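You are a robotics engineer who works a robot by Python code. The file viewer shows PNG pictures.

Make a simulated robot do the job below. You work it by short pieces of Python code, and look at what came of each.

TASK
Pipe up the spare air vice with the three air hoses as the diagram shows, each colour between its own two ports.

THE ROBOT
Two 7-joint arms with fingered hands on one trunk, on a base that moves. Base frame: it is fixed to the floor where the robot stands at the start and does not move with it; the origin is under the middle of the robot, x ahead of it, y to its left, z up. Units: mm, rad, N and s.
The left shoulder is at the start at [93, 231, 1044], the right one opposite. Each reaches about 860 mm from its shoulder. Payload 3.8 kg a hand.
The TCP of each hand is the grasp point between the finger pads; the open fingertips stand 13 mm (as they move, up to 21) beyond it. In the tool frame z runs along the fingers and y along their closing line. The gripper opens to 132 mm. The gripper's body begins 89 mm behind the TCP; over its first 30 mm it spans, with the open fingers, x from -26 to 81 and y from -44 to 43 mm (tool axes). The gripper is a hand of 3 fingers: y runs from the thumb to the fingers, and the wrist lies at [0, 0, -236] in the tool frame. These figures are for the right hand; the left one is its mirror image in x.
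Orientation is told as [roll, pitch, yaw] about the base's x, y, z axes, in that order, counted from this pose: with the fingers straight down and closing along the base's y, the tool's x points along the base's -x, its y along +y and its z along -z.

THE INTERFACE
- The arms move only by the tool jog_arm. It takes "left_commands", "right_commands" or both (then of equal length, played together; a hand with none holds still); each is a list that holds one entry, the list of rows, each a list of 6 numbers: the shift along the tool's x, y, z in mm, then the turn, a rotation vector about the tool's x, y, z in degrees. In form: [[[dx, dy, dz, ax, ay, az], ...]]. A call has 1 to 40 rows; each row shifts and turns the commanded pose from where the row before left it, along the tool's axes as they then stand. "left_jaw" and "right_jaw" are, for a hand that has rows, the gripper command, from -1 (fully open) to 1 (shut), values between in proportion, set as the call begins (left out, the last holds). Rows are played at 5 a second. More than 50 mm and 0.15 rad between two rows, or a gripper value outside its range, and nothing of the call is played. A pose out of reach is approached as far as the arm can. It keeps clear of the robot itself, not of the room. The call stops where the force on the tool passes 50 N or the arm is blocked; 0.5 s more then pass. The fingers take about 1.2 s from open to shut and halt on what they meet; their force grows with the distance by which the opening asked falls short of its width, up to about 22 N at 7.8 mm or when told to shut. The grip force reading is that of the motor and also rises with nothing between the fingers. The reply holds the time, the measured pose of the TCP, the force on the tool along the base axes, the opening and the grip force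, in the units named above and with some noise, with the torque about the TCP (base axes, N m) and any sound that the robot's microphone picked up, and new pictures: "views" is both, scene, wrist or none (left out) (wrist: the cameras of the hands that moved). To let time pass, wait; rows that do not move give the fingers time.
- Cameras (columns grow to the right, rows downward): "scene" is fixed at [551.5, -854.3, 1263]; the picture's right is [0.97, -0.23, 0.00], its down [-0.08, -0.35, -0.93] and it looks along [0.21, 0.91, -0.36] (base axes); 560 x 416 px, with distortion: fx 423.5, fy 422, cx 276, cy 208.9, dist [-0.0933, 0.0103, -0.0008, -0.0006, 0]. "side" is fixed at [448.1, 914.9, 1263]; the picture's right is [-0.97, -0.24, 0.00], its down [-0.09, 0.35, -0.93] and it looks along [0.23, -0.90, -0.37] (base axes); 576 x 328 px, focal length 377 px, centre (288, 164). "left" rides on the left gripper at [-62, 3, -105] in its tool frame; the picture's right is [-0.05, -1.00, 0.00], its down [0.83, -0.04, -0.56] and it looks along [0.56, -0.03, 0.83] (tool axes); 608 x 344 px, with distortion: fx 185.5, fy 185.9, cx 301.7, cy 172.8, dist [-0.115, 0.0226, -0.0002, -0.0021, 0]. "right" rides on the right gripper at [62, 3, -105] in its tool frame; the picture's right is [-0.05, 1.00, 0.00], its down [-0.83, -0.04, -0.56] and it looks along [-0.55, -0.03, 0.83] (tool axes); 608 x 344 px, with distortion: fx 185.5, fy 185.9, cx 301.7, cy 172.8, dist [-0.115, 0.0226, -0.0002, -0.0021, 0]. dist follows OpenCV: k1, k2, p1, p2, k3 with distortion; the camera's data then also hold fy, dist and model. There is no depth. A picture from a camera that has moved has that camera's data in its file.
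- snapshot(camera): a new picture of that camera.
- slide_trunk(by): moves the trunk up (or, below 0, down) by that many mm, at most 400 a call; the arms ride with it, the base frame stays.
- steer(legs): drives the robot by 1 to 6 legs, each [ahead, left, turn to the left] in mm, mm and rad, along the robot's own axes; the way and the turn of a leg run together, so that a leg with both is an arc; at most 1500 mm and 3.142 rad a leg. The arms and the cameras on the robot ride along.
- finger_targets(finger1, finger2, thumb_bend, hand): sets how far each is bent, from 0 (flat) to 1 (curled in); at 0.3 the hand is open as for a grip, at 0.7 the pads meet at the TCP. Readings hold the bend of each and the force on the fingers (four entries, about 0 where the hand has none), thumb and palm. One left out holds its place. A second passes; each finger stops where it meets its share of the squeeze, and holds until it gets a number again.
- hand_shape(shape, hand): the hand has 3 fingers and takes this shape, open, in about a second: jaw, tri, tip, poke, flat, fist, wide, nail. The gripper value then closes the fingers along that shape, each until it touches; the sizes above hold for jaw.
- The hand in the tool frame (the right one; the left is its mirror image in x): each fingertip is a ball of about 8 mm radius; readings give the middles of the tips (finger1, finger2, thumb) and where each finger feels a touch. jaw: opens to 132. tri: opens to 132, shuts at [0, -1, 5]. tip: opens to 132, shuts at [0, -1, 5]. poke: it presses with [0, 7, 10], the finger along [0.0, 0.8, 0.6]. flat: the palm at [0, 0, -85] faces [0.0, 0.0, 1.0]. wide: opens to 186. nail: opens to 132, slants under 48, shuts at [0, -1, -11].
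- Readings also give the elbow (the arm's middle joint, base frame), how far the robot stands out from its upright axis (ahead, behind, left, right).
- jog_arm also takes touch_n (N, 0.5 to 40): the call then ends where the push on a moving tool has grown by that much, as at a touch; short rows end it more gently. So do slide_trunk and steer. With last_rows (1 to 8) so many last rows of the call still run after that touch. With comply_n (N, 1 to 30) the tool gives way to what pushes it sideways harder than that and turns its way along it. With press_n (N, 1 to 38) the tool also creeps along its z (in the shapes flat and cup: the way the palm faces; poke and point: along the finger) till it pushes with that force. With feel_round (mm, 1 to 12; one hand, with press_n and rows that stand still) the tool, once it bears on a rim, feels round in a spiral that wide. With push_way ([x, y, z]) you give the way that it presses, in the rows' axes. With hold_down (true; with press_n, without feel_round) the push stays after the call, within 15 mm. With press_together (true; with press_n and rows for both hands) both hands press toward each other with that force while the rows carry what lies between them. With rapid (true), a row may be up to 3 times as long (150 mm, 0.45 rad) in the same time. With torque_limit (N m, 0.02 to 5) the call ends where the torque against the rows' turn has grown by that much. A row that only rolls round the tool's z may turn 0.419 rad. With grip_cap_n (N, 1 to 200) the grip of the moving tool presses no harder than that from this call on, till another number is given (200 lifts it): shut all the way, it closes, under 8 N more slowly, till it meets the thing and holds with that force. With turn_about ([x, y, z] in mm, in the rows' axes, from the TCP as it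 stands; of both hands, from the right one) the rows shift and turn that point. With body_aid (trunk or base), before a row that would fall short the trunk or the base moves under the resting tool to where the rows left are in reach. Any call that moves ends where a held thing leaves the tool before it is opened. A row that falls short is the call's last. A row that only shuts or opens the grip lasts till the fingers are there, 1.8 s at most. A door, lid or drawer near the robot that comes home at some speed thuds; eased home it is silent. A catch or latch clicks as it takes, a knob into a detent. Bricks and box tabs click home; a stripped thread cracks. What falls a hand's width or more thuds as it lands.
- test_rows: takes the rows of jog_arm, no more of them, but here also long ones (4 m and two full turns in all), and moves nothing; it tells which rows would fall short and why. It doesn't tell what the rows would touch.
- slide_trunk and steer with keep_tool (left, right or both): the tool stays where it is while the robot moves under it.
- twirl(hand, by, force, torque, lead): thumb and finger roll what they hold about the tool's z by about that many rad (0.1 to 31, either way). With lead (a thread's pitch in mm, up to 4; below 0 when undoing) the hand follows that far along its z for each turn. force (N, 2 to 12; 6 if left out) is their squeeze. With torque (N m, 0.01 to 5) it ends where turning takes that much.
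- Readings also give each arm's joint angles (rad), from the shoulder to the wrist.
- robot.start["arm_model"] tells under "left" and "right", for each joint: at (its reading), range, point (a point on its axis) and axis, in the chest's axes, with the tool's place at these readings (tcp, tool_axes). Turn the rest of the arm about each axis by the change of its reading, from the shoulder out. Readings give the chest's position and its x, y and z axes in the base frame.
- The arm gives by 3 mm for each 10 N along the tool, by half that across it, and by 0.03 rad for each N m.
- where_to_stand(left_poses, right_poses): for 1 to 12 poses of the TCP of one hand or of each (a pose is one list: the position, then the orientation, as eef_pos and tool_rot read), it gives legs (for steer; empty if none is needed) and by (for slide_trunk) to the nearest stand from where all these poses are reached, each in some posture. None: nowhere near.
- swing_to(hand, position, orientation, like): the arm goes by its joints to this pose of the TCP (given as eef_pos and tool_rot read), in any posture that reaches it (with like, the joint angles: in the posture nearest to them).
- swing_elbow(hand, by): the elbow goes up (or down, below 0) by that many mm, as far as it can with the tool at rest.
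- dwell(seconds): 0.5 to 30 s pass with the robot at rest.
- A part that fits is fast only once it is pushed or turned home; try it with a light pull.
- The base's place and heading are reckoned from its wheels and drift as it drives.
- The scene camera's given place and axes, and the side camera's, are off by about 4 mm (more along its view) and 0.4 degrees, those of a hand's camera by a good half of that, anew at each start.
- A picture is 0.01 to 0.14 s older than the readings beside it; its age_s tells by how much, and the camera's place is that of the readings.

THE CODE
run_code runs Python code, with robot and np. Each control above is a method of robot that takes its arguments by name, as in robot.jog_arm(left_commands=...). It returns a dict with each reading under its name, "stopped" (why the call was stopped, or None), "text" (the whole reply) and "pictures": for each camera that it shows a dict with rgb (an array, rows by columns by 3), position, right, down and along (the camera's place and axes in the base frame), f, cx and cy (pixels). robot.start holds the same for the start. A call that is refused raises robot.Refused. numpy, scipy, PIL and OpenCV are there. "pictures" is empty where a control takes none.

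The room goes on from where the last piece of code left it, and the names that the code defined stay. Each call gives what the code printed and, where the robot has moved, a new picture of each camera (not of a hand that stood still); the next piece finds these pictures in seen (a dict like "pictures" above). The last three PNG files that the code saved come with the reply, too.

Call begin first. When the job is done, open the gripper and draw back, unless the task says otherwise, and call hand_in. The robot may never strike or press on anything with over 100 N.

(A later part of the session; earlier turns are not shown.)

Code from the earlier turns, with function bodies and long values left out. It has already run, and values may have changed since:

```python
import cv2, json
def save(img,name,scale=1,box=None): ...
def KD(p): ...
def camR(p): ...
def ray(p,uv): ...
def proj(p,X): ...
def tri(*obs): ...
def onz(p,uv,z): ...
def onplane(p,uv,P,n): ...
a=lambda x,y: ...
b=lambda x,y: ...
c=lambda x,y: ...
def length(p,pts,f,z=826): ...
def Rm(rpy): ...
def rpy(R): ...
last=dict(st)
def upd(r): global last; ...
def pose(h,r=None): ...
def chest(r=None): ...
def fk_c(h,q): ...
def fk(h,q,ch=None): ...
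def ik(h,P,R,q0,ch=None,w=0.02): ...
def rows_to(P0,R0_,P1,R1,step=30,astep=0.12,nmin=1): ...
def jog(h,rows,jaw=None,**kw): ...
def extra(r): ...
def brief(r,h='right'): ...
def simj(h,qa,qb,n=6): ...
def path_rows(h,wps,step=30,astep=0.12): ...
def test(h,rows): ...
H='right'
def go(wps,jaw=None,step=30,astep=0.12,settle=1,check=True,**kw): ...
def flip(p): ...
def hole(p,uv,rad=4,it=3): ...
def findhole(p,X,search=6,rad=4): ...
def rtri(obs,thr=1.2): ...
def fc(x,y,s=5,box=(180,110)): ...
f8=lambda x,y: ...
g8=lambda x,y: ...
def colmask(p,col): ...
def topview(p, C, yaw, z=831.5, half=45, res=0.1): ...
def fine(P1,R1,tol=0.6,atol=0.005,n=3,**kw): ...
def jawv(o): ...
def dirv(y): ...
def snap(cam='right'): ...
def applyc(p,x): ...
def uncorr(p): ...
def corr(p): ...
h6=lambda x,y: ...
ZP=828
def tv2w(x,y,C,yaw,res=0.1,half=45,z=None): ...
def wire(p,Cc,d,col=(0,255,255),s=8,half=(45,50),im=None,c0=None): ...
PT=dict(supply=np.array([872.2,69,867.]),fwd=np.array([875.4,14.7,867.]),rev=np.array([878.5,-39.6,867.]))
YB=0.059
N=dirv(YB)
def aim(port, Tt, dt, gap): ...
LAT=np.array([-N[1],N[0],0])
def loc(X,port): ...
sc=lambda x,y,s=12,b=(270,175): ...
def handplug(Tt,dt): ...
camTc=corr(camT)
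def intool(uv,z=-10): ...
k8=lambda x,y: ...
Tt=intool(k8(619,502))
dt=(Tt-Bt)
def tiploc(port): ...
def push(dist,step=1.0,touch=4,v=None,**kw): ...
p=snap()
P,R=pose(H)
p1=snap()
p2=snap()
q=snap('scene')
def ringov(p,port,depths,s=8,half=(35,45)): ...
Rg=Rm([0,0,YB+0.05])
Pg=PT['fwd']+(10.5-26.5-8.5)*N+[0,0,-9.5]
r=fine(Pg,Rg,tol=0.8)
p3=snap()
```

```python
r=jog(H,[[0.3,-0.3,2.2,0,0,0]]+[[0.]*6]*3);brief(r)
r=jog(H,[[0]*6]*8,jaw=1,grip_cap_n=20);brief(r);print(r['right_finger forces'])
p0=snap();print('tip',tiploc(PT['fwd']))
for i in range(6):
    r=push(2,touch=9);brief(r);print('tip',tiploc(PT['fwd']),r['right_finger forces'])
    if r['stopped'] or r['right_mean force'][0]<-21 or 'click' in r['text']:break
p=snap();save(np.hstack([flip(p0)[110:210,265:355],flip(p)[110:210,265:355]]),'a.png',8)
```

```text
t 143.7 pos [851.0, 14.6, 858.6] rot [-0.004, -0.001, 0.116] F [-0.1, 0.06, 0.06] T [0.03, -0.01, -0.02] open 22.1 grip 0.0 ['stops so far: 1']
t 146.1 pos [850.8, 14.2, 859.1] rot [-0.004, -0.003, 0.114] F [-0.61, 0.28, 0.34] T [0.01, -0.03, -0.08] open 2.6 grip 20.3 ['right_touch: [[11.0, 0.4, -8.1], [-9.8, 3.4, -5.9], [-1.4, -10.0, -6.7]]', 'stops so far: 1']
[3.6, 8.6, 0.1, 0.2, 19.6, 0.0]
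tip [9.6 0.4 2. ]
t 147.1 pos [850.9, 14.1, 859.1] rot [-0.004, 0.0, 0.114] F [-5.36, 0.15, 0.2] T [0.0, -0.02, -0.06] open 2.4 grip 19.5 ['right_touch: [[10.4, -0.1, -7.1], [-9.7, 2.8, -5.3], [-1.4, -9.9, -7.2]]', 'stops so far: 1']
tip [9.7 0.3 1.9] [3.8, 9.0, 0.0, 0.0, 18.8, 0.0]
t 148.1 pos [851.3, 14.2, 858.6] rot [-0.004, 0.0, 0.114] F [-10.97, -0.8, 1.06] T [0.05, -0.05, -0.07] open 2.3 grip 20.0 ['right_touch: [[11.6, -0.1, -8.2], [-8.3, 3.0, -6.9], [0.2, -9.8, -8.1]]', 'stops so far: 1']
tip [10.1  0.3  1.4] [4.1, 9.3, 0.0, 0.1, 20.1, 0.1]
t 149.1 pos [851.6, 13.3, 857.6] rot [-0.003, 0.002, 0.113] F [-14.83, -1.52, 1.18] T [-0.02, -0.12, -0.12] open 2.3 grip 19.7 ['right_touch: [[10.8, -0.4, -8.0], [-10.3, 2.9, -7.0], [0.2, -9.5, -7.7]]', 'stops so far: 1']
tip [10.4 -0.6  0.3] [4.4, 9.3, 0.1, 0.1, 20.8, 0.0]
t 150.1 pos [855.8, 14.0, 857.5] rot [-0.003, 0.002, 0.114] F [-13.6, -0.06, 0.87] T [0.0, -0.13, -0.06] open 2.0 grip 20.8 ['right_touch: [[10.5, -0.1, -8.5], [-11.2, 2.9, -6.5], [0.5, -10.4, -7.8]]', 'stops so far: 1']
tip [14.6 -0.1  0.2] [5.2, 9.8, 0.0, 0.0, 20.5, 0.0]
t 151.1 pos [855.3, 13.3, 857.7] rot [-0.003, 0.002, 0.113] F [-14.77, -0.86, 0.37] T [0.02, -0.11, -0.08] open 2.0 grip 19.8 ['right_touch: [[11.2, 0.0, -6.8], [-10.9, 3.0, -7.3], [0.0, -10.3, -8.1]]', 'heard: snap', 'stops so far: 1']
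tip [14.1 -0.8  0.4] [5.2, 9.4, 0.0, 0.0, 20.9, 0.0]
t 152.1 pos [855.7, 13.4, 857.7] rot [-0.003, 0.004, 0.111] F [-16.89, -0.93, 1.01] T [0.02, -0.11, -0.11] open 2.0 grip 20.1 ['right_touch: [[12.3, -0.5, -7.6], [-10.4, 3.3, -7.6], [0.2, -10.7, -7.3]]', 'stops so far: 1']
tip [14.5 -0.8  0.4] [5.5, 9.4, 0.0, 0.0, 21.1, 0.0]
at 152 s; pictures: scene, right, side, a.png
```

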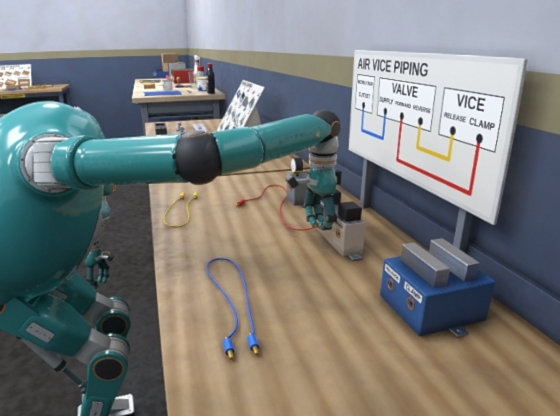

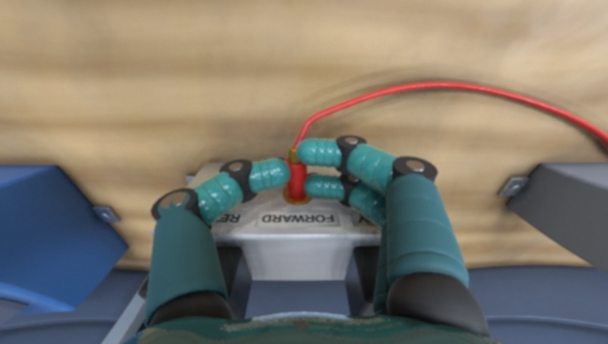

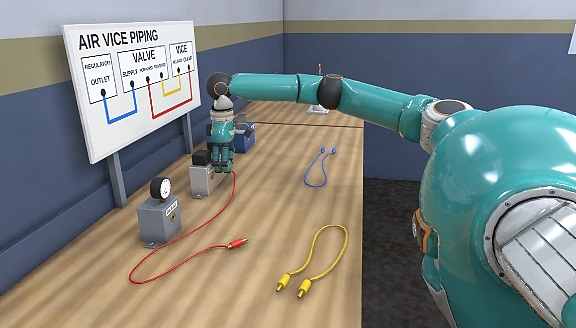

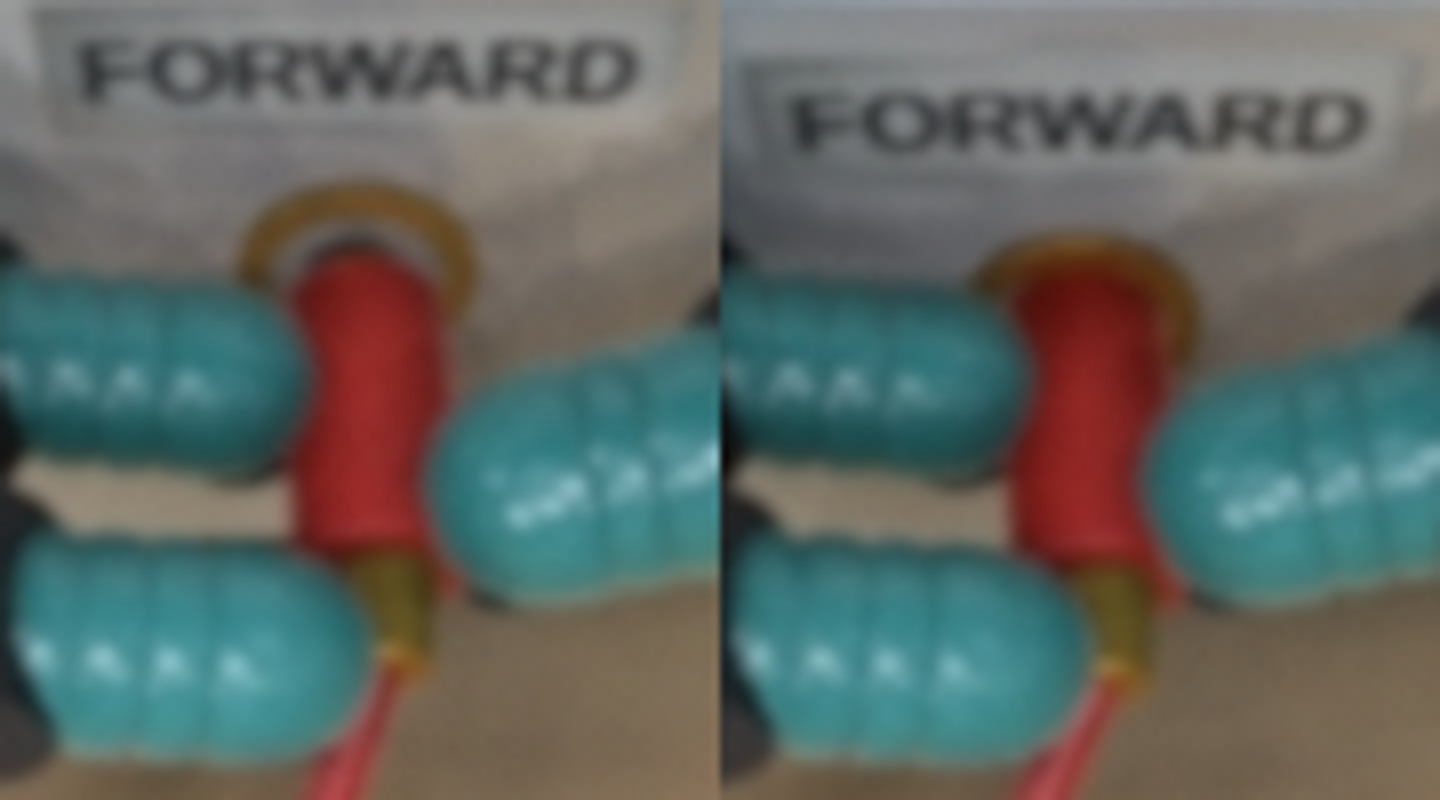

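```python
def slide(d,v=None,step=1.0,settle=3):
    P,R=pose(H);u=R.T@(N if v is None else np.array(v,float));n=max(1,int(round(abs(d)/step)))
    return jog(H,[list(map(float,d/n*u))+[0.,0,0]]*n+[[0.]*6]*settle)
def tug(port,lim=4):
    r=last
    for i in range(10):
        F=np.array(r.get('right_mean force',r['right_ft_force']))@N
        if F>lim:break
        r=slide(-3 if F<-9 else -1.2);print('  tip',tiploc(port),'F',r['right_mean force'],[e for e in extra(r) if 'heard' in e])
        if tiploc(port)[0]<10:break
    return r
r=tug(PT['fwd'])
p0=snap()
r=slide(1.5)
r=jog(H,[[0]*6]*7,jaw=jawv(22));brief(r)
p=snap();save(np.hstack([flip(p0)[110:210,265:355],flip(p)[110:210,265:355]]),'a.png',8)
save(ringov(p,PT['fwd'],[13.5,15],half=(45,45)),'b.png')
```

```text
tip [14.5 -0.8  0.5] F [-12.14, -0.29, 0.63] []
  tip [14.2 -0.7  0.8] F [-5.93, 0.74, 0.76] []
  tip [14.  -0.7  0.7] F [-2.99, 1.14, 1.56] []
  tip [13.7 -0.8  0.6] F [1.91, 1.13, 1.57] []
  tip [16.   0.9  1.7] F [5.49, 1.05, 1.82] []
t 160.7 pos [857.1, 14.0, 857.3] rot [-0.004, -0.002, 0.115] F [0.33, 0.46, 0.46] T [-0.02, -0.02, -0.03] open 23.3 grip 0.0 ['stops so far: 1']
at 161 s; pictures: scene, right, side, a.png, b.png
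```

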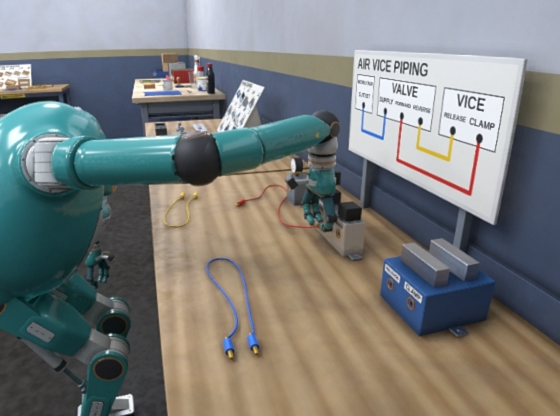

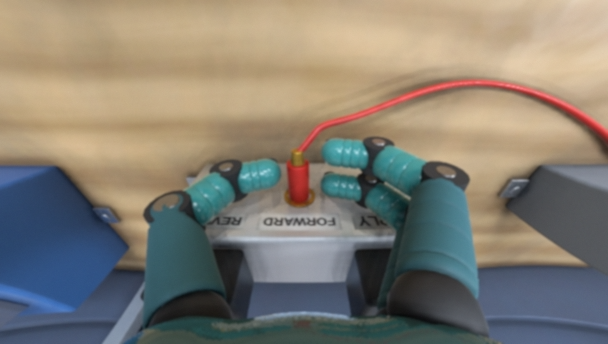

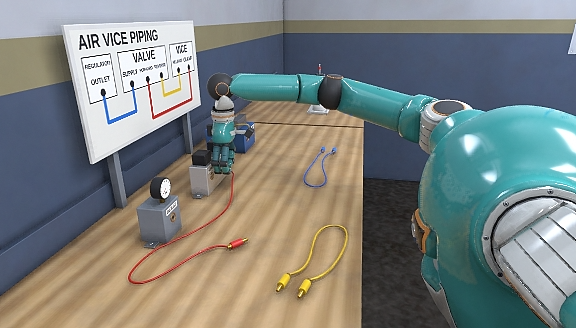

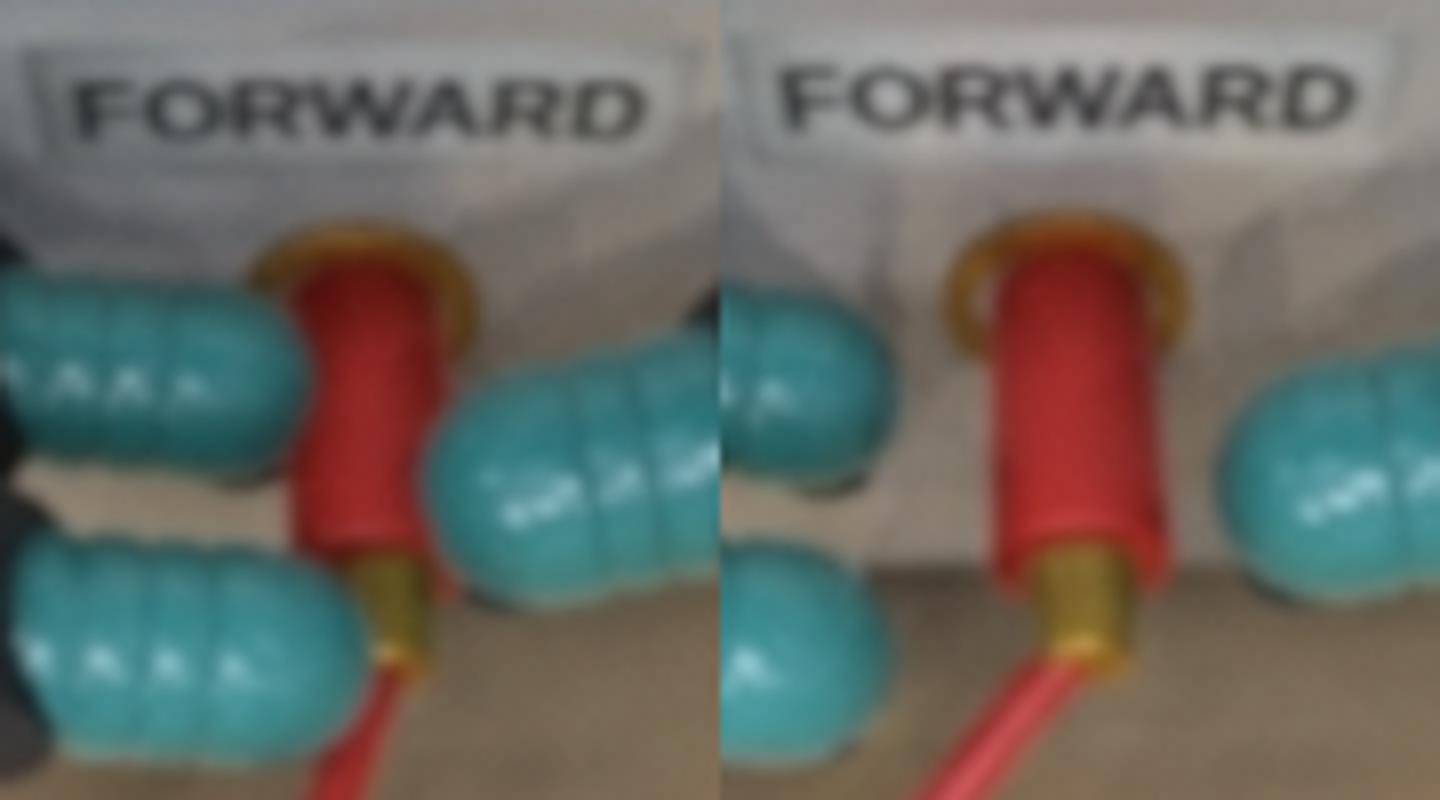

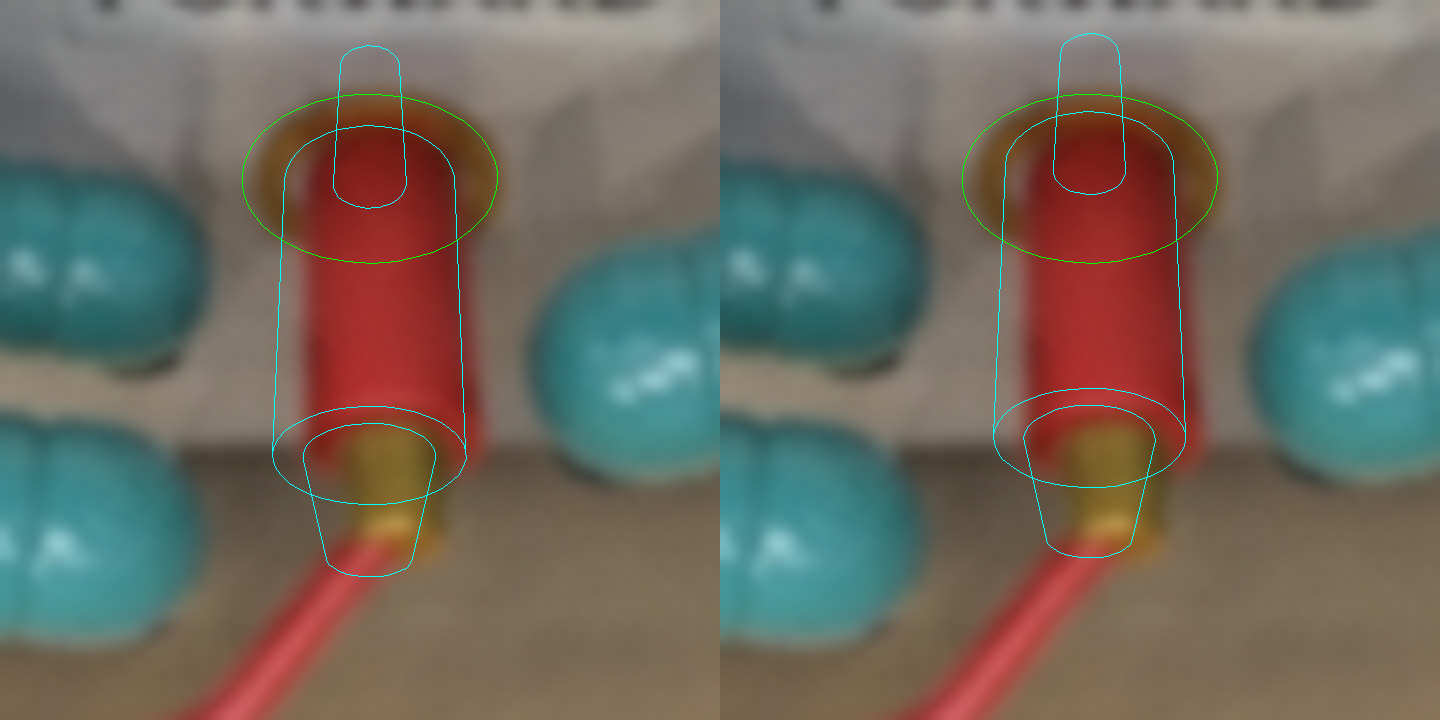

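```python
def fitplug(p,col,C0,yaw0,z=None,show=True,R_=None):
    z=ZP if z is None else z
    M=colmask(p,col);c0=proj(p,[C0[0],C0[1],z]);hw=45;x0,y0=int(c0[0])-hw,int(c0[1])-hw;S=4
    Mc=cv2.resize(np.pad(M,100)[y0+100:y0+100+2*hw,x0+100:x0+100+2*hw],None,fx=S,fy=S,interpolation=cv2.INTER_LINEAR)
    th=np.linspace(0,2*np.pi,24,endpoint=False)
    def rend(x):
        Cc=np.array([x[0],x[1],z]);d=dirv(x[2]/25);e1=np.cross(d,[0,0,1.]);e2=np.array([0,0,1.])
        def hull(*cs):
            q=proj(p,np.vstack([Cc+sv*d+rad*(np.cos(th)[:,None]*e1+np.sin(th)[:,None]*e2) for sv,rad in cs]))
            h=cv2.convexHull((((q-[x0,y0]+.5)*S-.5)*16).astype(np.int32));im=np.zeros(Mc.shape,np.uint8)
            cv2.fillConvexPoly(im,h,255,cv2.LINE_AA,4);return im.astype(np.float32)/255
        body=hull((-12.8,6.6),(12.8,6.6));tail=hull((-21,3.3),(-12.8,4.6));pin=hull((13,3.2),(27,3))
        return body,tail,pin
    def cost(x):
        body,tail,pin=rend(x)
        if col=='yellow': sh=np.maximum(body,0.6*np.maximum(tail,pin))
        else: sh=body*(1-tail)
        return -(sh*(2*Mc-1)).sum()/1000
    from scipy.optimize import minimize
    best=None
    for dx in (-8,0,8):
      for dy in (-8,0,8):
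        x=np.array([C0[0]+dx,C0[1]+dy,yaw0*25]);c_=cost(x)
        if best is None or c_<best[0]:best=(c_,x)
    x=best[1]
    for sz in (4,1.5):
        x=minimize(cost,x,method='Nelder-Mead',options=dict(initial_simplex=np.vstack([x,x+sz*np.eye(3)]),xatol=0.05,fatol=1e-3)).x
    return np.array([x[0],x[1],z]),x[2]/25
PLUG=[((13,3.1),(27,2.8)),((-12.8,6.7),(12.8,6.7)),((-21,3),(-12.8,4.6))]
P,R=pose(H)
r=go([(P-4*N+[0,0,18],R),(P-30*N+[0,0,55],R)],step=8,settle=0)
ya=-2.2
r=go([([740,170,905],Rm([0,0,-1.1])),(np.array([715,301,865])-10*dirv(ya),Rm([0,0,ya+0.15]))],jaw=jawv(30),settle=3);brief(r)
p=snap();C,yp=fitplug(p,'red',[715,301],ya);print(C,yp)
save(wire(p,C,dirv(yp)),'a.png')
```

```text
t 167.3 pos [719.5, 309.9, 865.5] rot [-0.008, 0.005, -2.053] F [0.35, 0.01, -0.03] T [0.03, -0.02, -0.02] open 29.9 grip 0.1 ['stops so far: 1']
[716.  301.3 828. ] -2.225386242210662
at 167 s; pictures: scene, right, side, a.png
```

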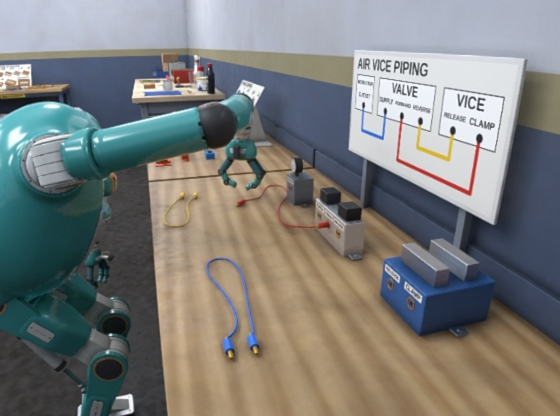

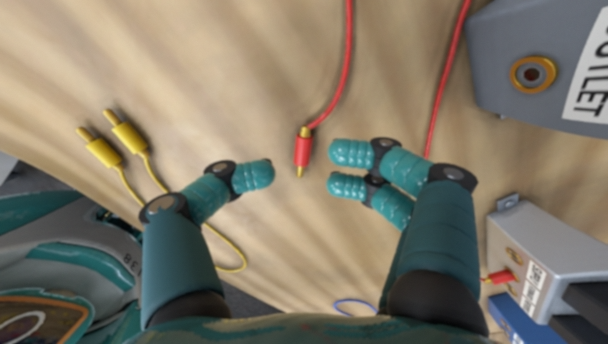

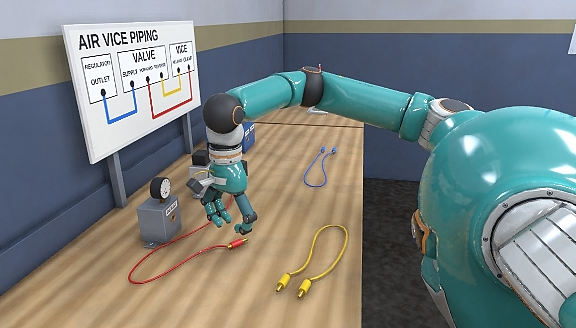

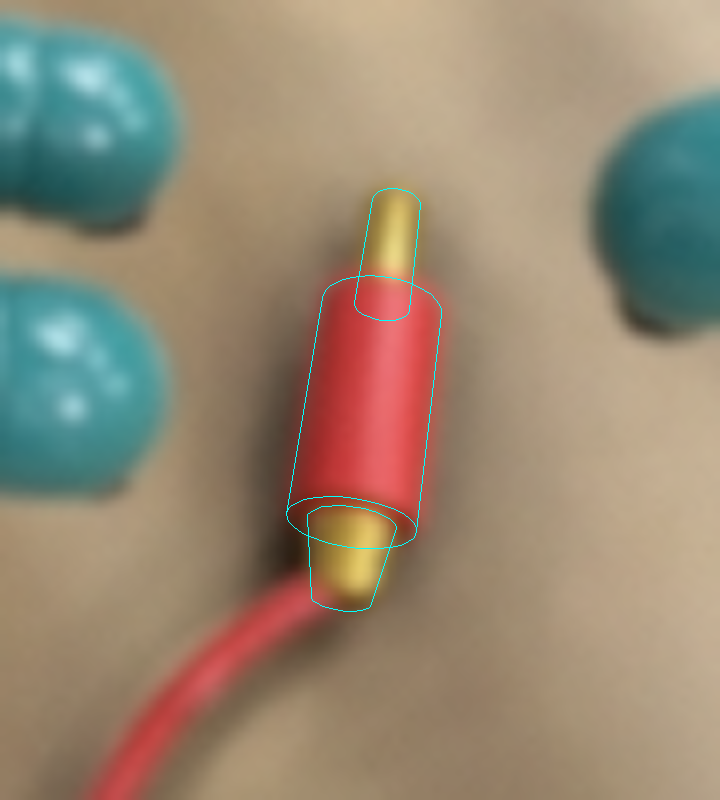

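```python
def toolpose(p):
    Rc=camR(p);Rt=camR(camTc);R=Rc@Rt.T
    U,_,Vt=np.linalg.svd(R);R=U@Vt
    return p['position']-R@camTc['position'],R
def relmove(p,P1,R1,step=8,settle=3,**kw):
    P,R=toolpose(p);return jog(H,rows_to(P,R,P1,R1,step,0.06)+[[0.]*6]*settle,**kw)
def fithand(p,col,z=-9.5):
    q=dict(camTc);q['rgb']=p['rgb']
    F=np.diag([-1.,1,-1])   # tool -> upright frame
    q['position']=F@camTc['position']
    for k in ('right','down','along'):q[k]=F@camTc[k]
    Cc,y=fitplug(q,col,[6,-2],0.0,z=-z)
    d=F@dirv(y);Ct=F@Cc
    print('in hand: centre',Ct,'yaw deg',round(np.degrees(y),1))
    return Ct+26.7*d,d,wire(q,Cc,dirv(y))
def pick(col,C,yp,pre=12,shift=6,op=26,cap=8):
    global Tt,dt
    Rg=Rm([0,0,yp+np.radians(pre)]);G=np.array([C[0],C[1],0])-shift*dirv(yp)
    r=go([(G+[0,0,845],Rg),(G+[0,0,828],Rg)],jaw=jawv(op),step=12,settle=3,touch_n=4);brief(r)
    if r['stopped']: return
    p=snap();C,yp=fitplug(p,col,C,yp);im0=wire(p,C,dirv(yp))
    Rg=Rm([0,0,yp+np.radians(pre)]);G=np.array([C[0],C[1],0])-shift*dirv(yp);print('refit',C,yp,'corr',G+[0,0,828]-toolpose(p)[0])
    r=relmove(p,G+[0,0,824],Rg,step=4,settle=1)
    r=jog(H,[[0,0,1.5,0,0,0]]*8,touch_n=2);brief(r)
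    if r['right_eef_pos'][2]>821: print('too high');save(np.hstack([im0]),'a.png');return
    r=jog(H,[[0]*6]*4,press_n=3)
    r=jog(H,[[0]*6]*10,jaw=1,grip_cap_n=cap,press_n=3);brief(r)
    r=jog(H,[[0,0,-4,0,0,0]]*4+[[0]*6]*3);brief(r);print(r['right_fingertips'],r['right_finger forces'])
    p=snap();Tt,dt,im1=fithand(p,col);save(np.hstack([im0,im1]),'a.png')
pick('red',C,yp)
```

```text
t 169.6 pos [722.0, 305.7, 829.0] rot [0.004, -0.005, -2.016] F [-0.17, 0.1, 0.0] T [-0.02, -0.03, 0.0] open 25.9 grip 0.0 ['stops so far: 1']
refit [715.4 302.1 828. ] -2.2231030582512643 corr [-1.8 -0.6 -0.7]
t 172.4 pos [720.1, 305.1, 817.7] rot [-0.002, 0.001, -2.013] F [0.4, -0.3, 0.9] T [-0.04, 0.0, 0.02] open 25.9 grip 0.1 ['stops so far: 1', "stopped in row 6 (right hand): the force on the tool changed by as much as was asked; the commanded pose now lies on the row's line, as far along as the tool got"]
t 175.6 pos [720.5, 305.2, 816.3] rot [-0.002, 0.001, -2.013] F [0.21, -0.13, 2.88] T [-0.01, -0.01, 0.03] open 8.1 grip 7.8 ['right_touch: [[9.1, 4.9, -8.0], [-11.6, 7.6, -10.9], [0.5, -8.9, -11.0]]', 'stops so far: 1']
t 177.4 pos [721.3, 305.9, 832.3] rot [-0.002, 0.001, -2.013] F [-0.2, 0.24, -0.28] T [-0.02, 0.0, -0.01] open 7.9 grip 8.4 ['right_touch: [[7.6, 4.1, -11.9], [-12.0, 5.6, -11.0], [1.4, -9.2, -11.0]]', 'stops so far: 1']
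[[11.7, 7.6, -10.5], [-12.4, 11.7, -10.9], [0.9, -15.5, -11.8]] [2.1, 3.0, 0.0, 0.0, 6.6, 0.0]
in hand: centre [-7.8 -1.2 -9.5] yaw deg 2.8
at 177 s; pictures: scene, right, side, a.png
```

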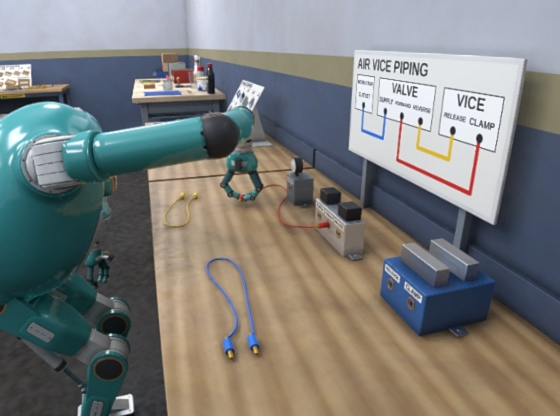

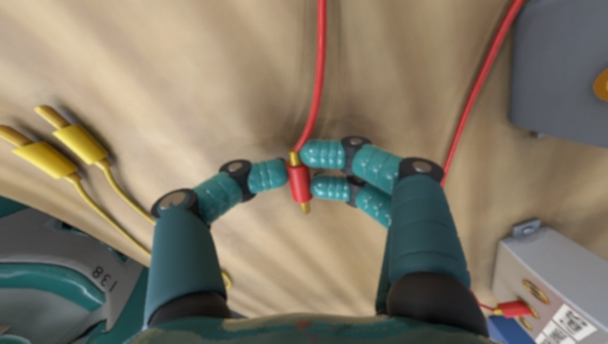

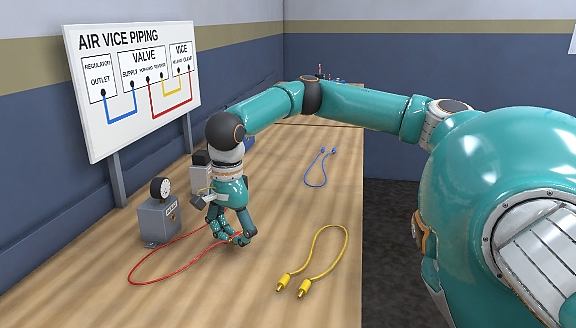

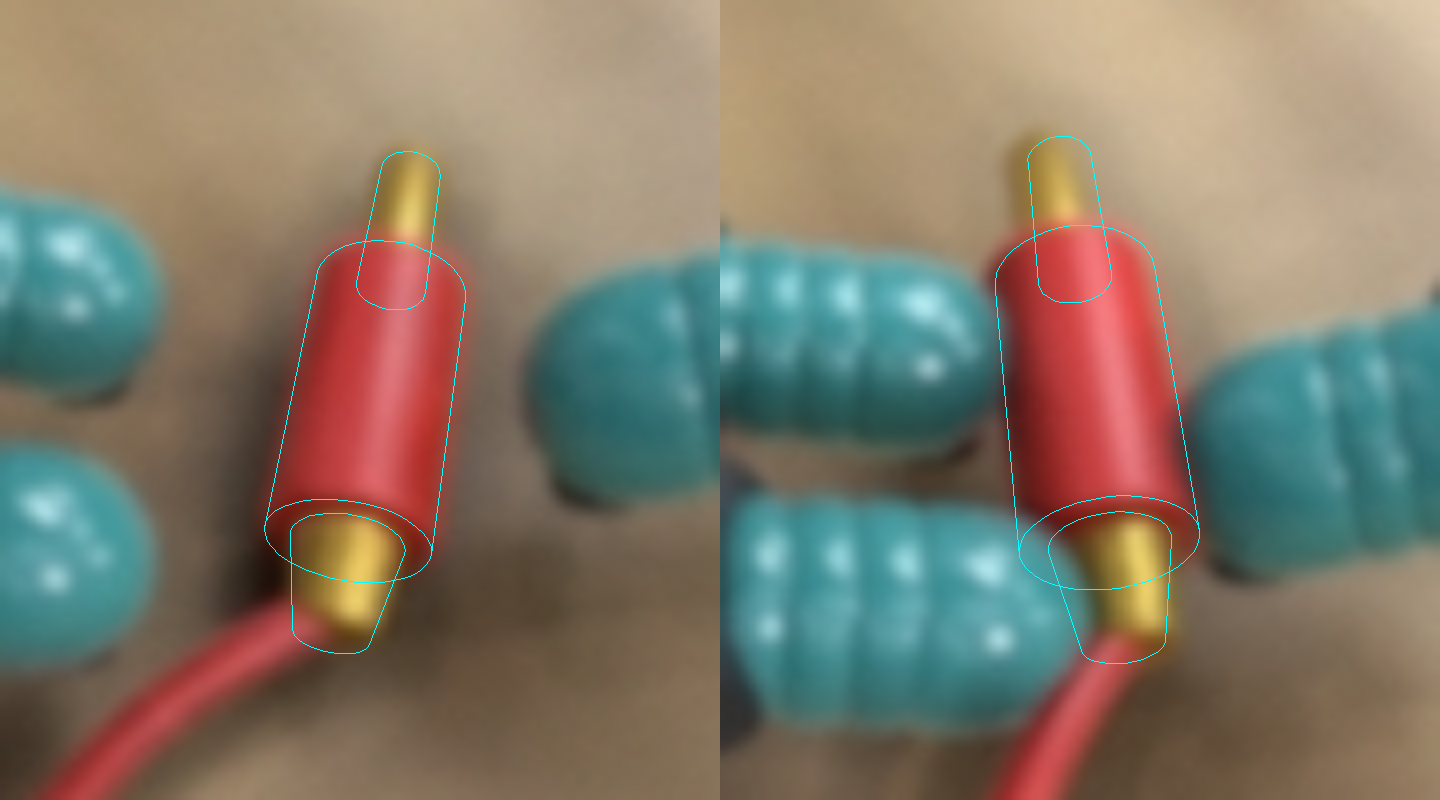

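```python
r=go([([712,240,865],Rm([0,0,-1.8])),([712,80,868],Rm([0,0,-1.0])),([735,-30,868],Rm([0,0,-0.5]))],step=12,astep=0.06,settle=2);brief(r)
if not r['stopped']:
    r=upd(robot.steer(legs=[[0,-290,0]]));brief(r);print(r['robot x, y, heading'])
```

```text
t 184.1 pos [734.5, -30.7, 866.4] rot [0.004, -0.001, -0.503] F [-0.09, -0.1, 0.15] T [-0.01, 0.0, -0.01] open 7.9 grip 8.4 ['right_touch: [[7.5, 2.6, -11.5], [-12.6, 5.7, -10.5], [0.5, -8.6, -11.1]]', 'stops so far: 1']
t 187.3 pos [749.2, -318.0, 864.7] rot [0.005, -0.002, -0.508] F [0.3, 0.0, 1.1] T [-0.02, 0.01, 0.02] open 7.9 grip 7.7 ['right_touch: [[7.5, 3.2, -11.4], [-11.7, 6.3, -11.3], [0.9, -9.3, -10.4]]', 'stops so far: 1']
[214.3, 7.0, 0.056]
at 187 s; pictures: scene, right, left, side
```

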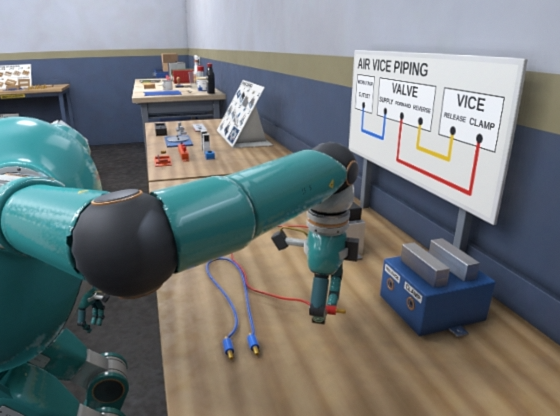

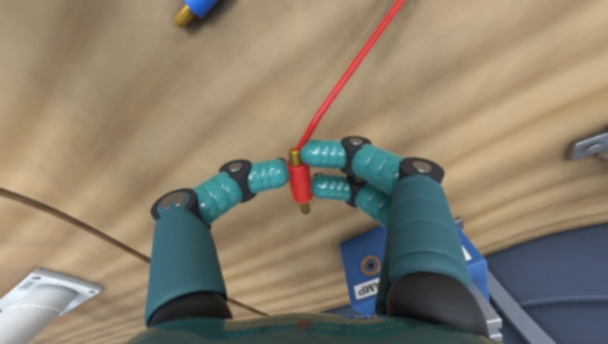

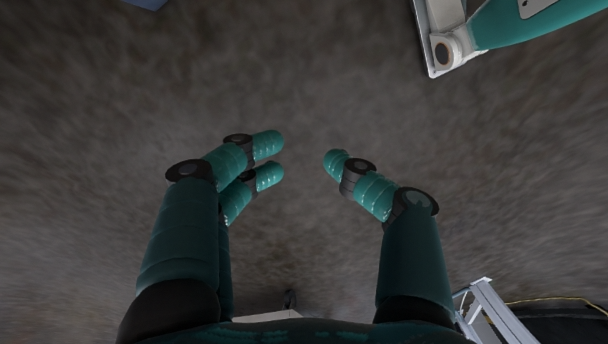

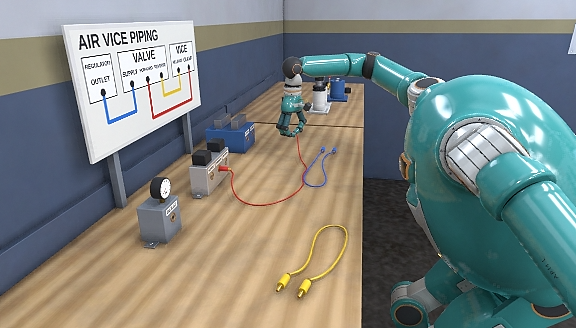

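```python
YB=0.058;N=dirv(YB);LAT=np.array([-N[1],N[0],0])
PT['clamp']=np.array([897,-330,867.]);PT['release']=np.array([893.5,-266,867.])
P1,R1=aim(PT['clamp'],Tt,[-1,0.11,0],65)
r=go([(P1+[0,0,10],R1)],step=10,astep=0.06,settle=3);brief(r);pa=snap()
P1,R1=aim(PT['clamp'],Tt,[-1,0.11,0],28)
r=go([(P1,R1)],step=10,astep=0.06,settle=3);brief(r);pb=snap()
for k in ('clamp','release'):
    ha,hb=findhole(pa,PT[k],search=8,rad=3.5),findhole(pb,PT[k],search=8)
    print(k,ha,hb,onz(pa,ha,867),onz(pb,hb,867),tri((pa,ha),(pb,hb)))
save(flip(pb),'a.png',8,(230,70,380,210))
q=snap('scene');save(q['rgb'],'c.png',10,(330,260,440,345))
```

```text
t 189.6 pos [797.7, -333.3, 869.8] rot [0.0, -0.004, -0.054] F [-0.25, -0.25, -0.27] T [-0.03, 0.02, -0.01] open 7.9 grip 8.2 ['right_touch: [[8.0, 3.1, -11.3], [-11.9, 5.5, -10.8], [0.5, -9.4, -10.9]]', 'stops so far: 1']
t 191.1 pos [833.7, -331.2, 855.2] rot [0.0, -0.002, -0.054] F [0.23, 0.25, -0.38] T [-0.02, -0.02, 0.03] open 7.9 grip 7.8 ['right_touch: [[8.2, 2.8, -10.0], [-12.1, 5.5, -10.6], [0.7, -9.4, -10.7]]', 'stops so far: 1']
clamp [319.9 249.1] [316.8 238.8] [ 899.2 -324.4  867. ] [ 898.3 -323.8  867. ] (array([ 892.8, -324.1,  871.1]), array([0.3, 0.3]))
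release [387.8 245.8] [388.3 222.3] [ 904. -256.  867.] [ 885.8 -268.2  867. ] (array([ 832.8, -289.6,  911.1]), array([4.2, 4.2]))
at 191 s; pictures: scene, right, side, a.png, c.png
```

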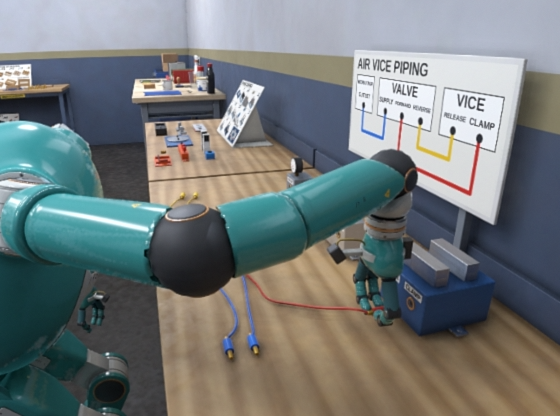

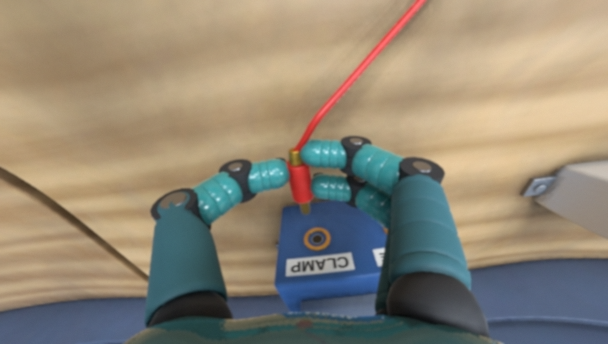

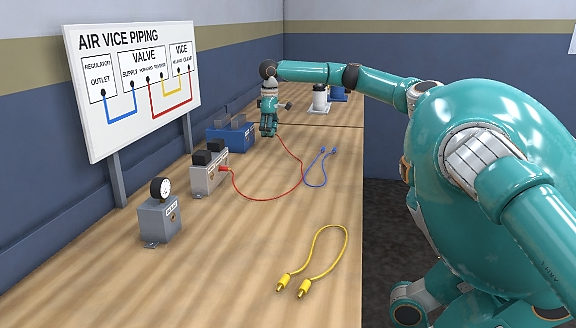

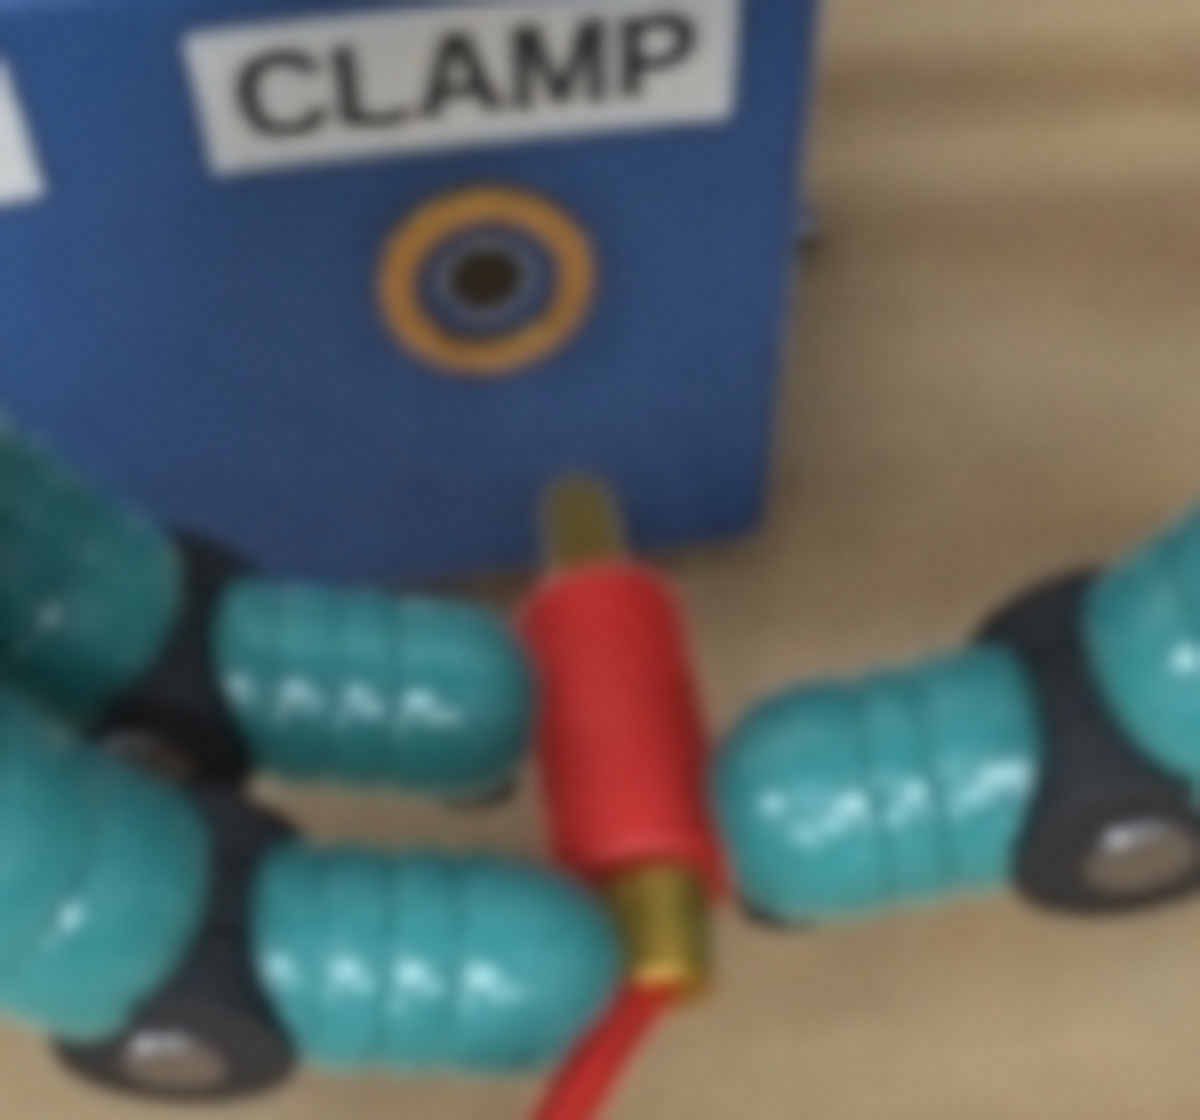

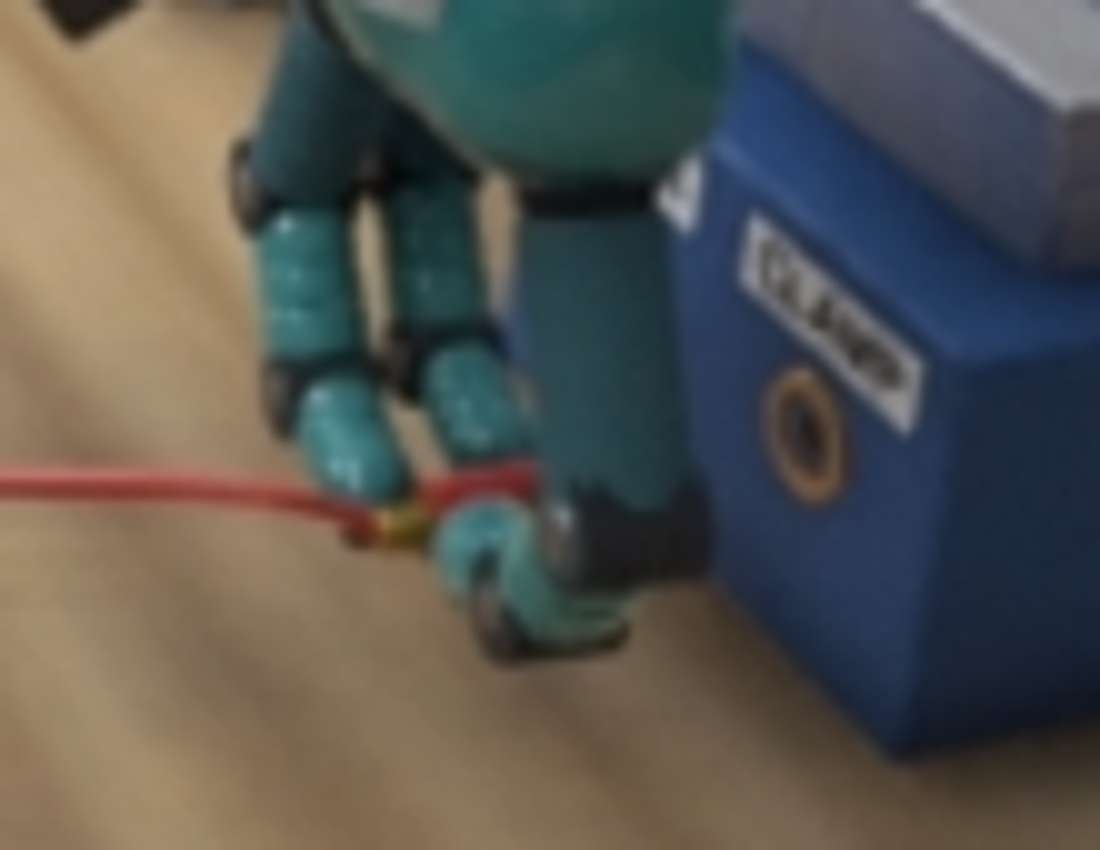

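```python
def sethand(tip,tail,z=-10):
    global Tt,dt
    Tt=intool(k8(*tip),z);Bt=intool(k8(*tail),z);dt=Tt-Bt;print('Tt',Tt,'len',round(np.linalg.norm(dt),1),'yaw',round(np.degrees(np.arctan2(dt[1],-dt[0])),1))
sethand((577,495),(668,975),-10.3)
P,R=pose(H)
r=go([(P+[8,32,4],R)],step=10,settle=3);pc=snap()
PT['clamp']=np.array([898.5,-324,867.])
hs=[(p_,findhole(p_,PT['clamp'],search=5)) for p_ in (pa,pb,pc)];print(tri(*hs),[onz(*o,867) for o in hs])
def servo(p,port,gap,search=5,click=None,**kw):
    h=findhole(p,port,search=search) if click is None else click
    X=onz(p,h,port[2]);print('hole seen',X,'off',X-port)
    P1,R1=aim(X,Tt,dt,gap);return relmove(p,P1,R1,step=6,**kw),X
r,X=servo(pc,PT['clamp'],14);pd_=snap()
r,X=servo(pd_,X,4);brief(r);PT['clamp']=X
p=snap();save(flip(p),'a.png',10,(255,90,355,200))
```

```text
Tt [-35.    1.7 -10.3] len 47.8 yaw 5.5
(array([ 900. , -323.9,  865.8]), array([0.7, 0.2, 0.5])) [array([ 899.2, -324.3,  867. ]), array([ 898.3, -323.8,  867. ]), array([ 897.9, -323.1,  867. ])]
hole seen [ 897.9 -323.1  867. ] off [-0.6  0.9  0. ]
hole seen [ 898.9 -323.1  867. ] off [1. 0. 0.]
t 195.6 pos [860.6, -327.4, 856.9] rot [0.004, -0.001, -0.036] F [-0.02, -0.28, -0.55] T [0.02, 0.01, -0.02] open 7.9 grip 8.1 ['right_touch: [[8.3, 3.1, -10.1], [-12.7, 5.9, -11.5], [0.4, -9.3, -10.9]]', 'stops so far: 1']
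at 196 s; pictures: scene, right, side, a.png
```

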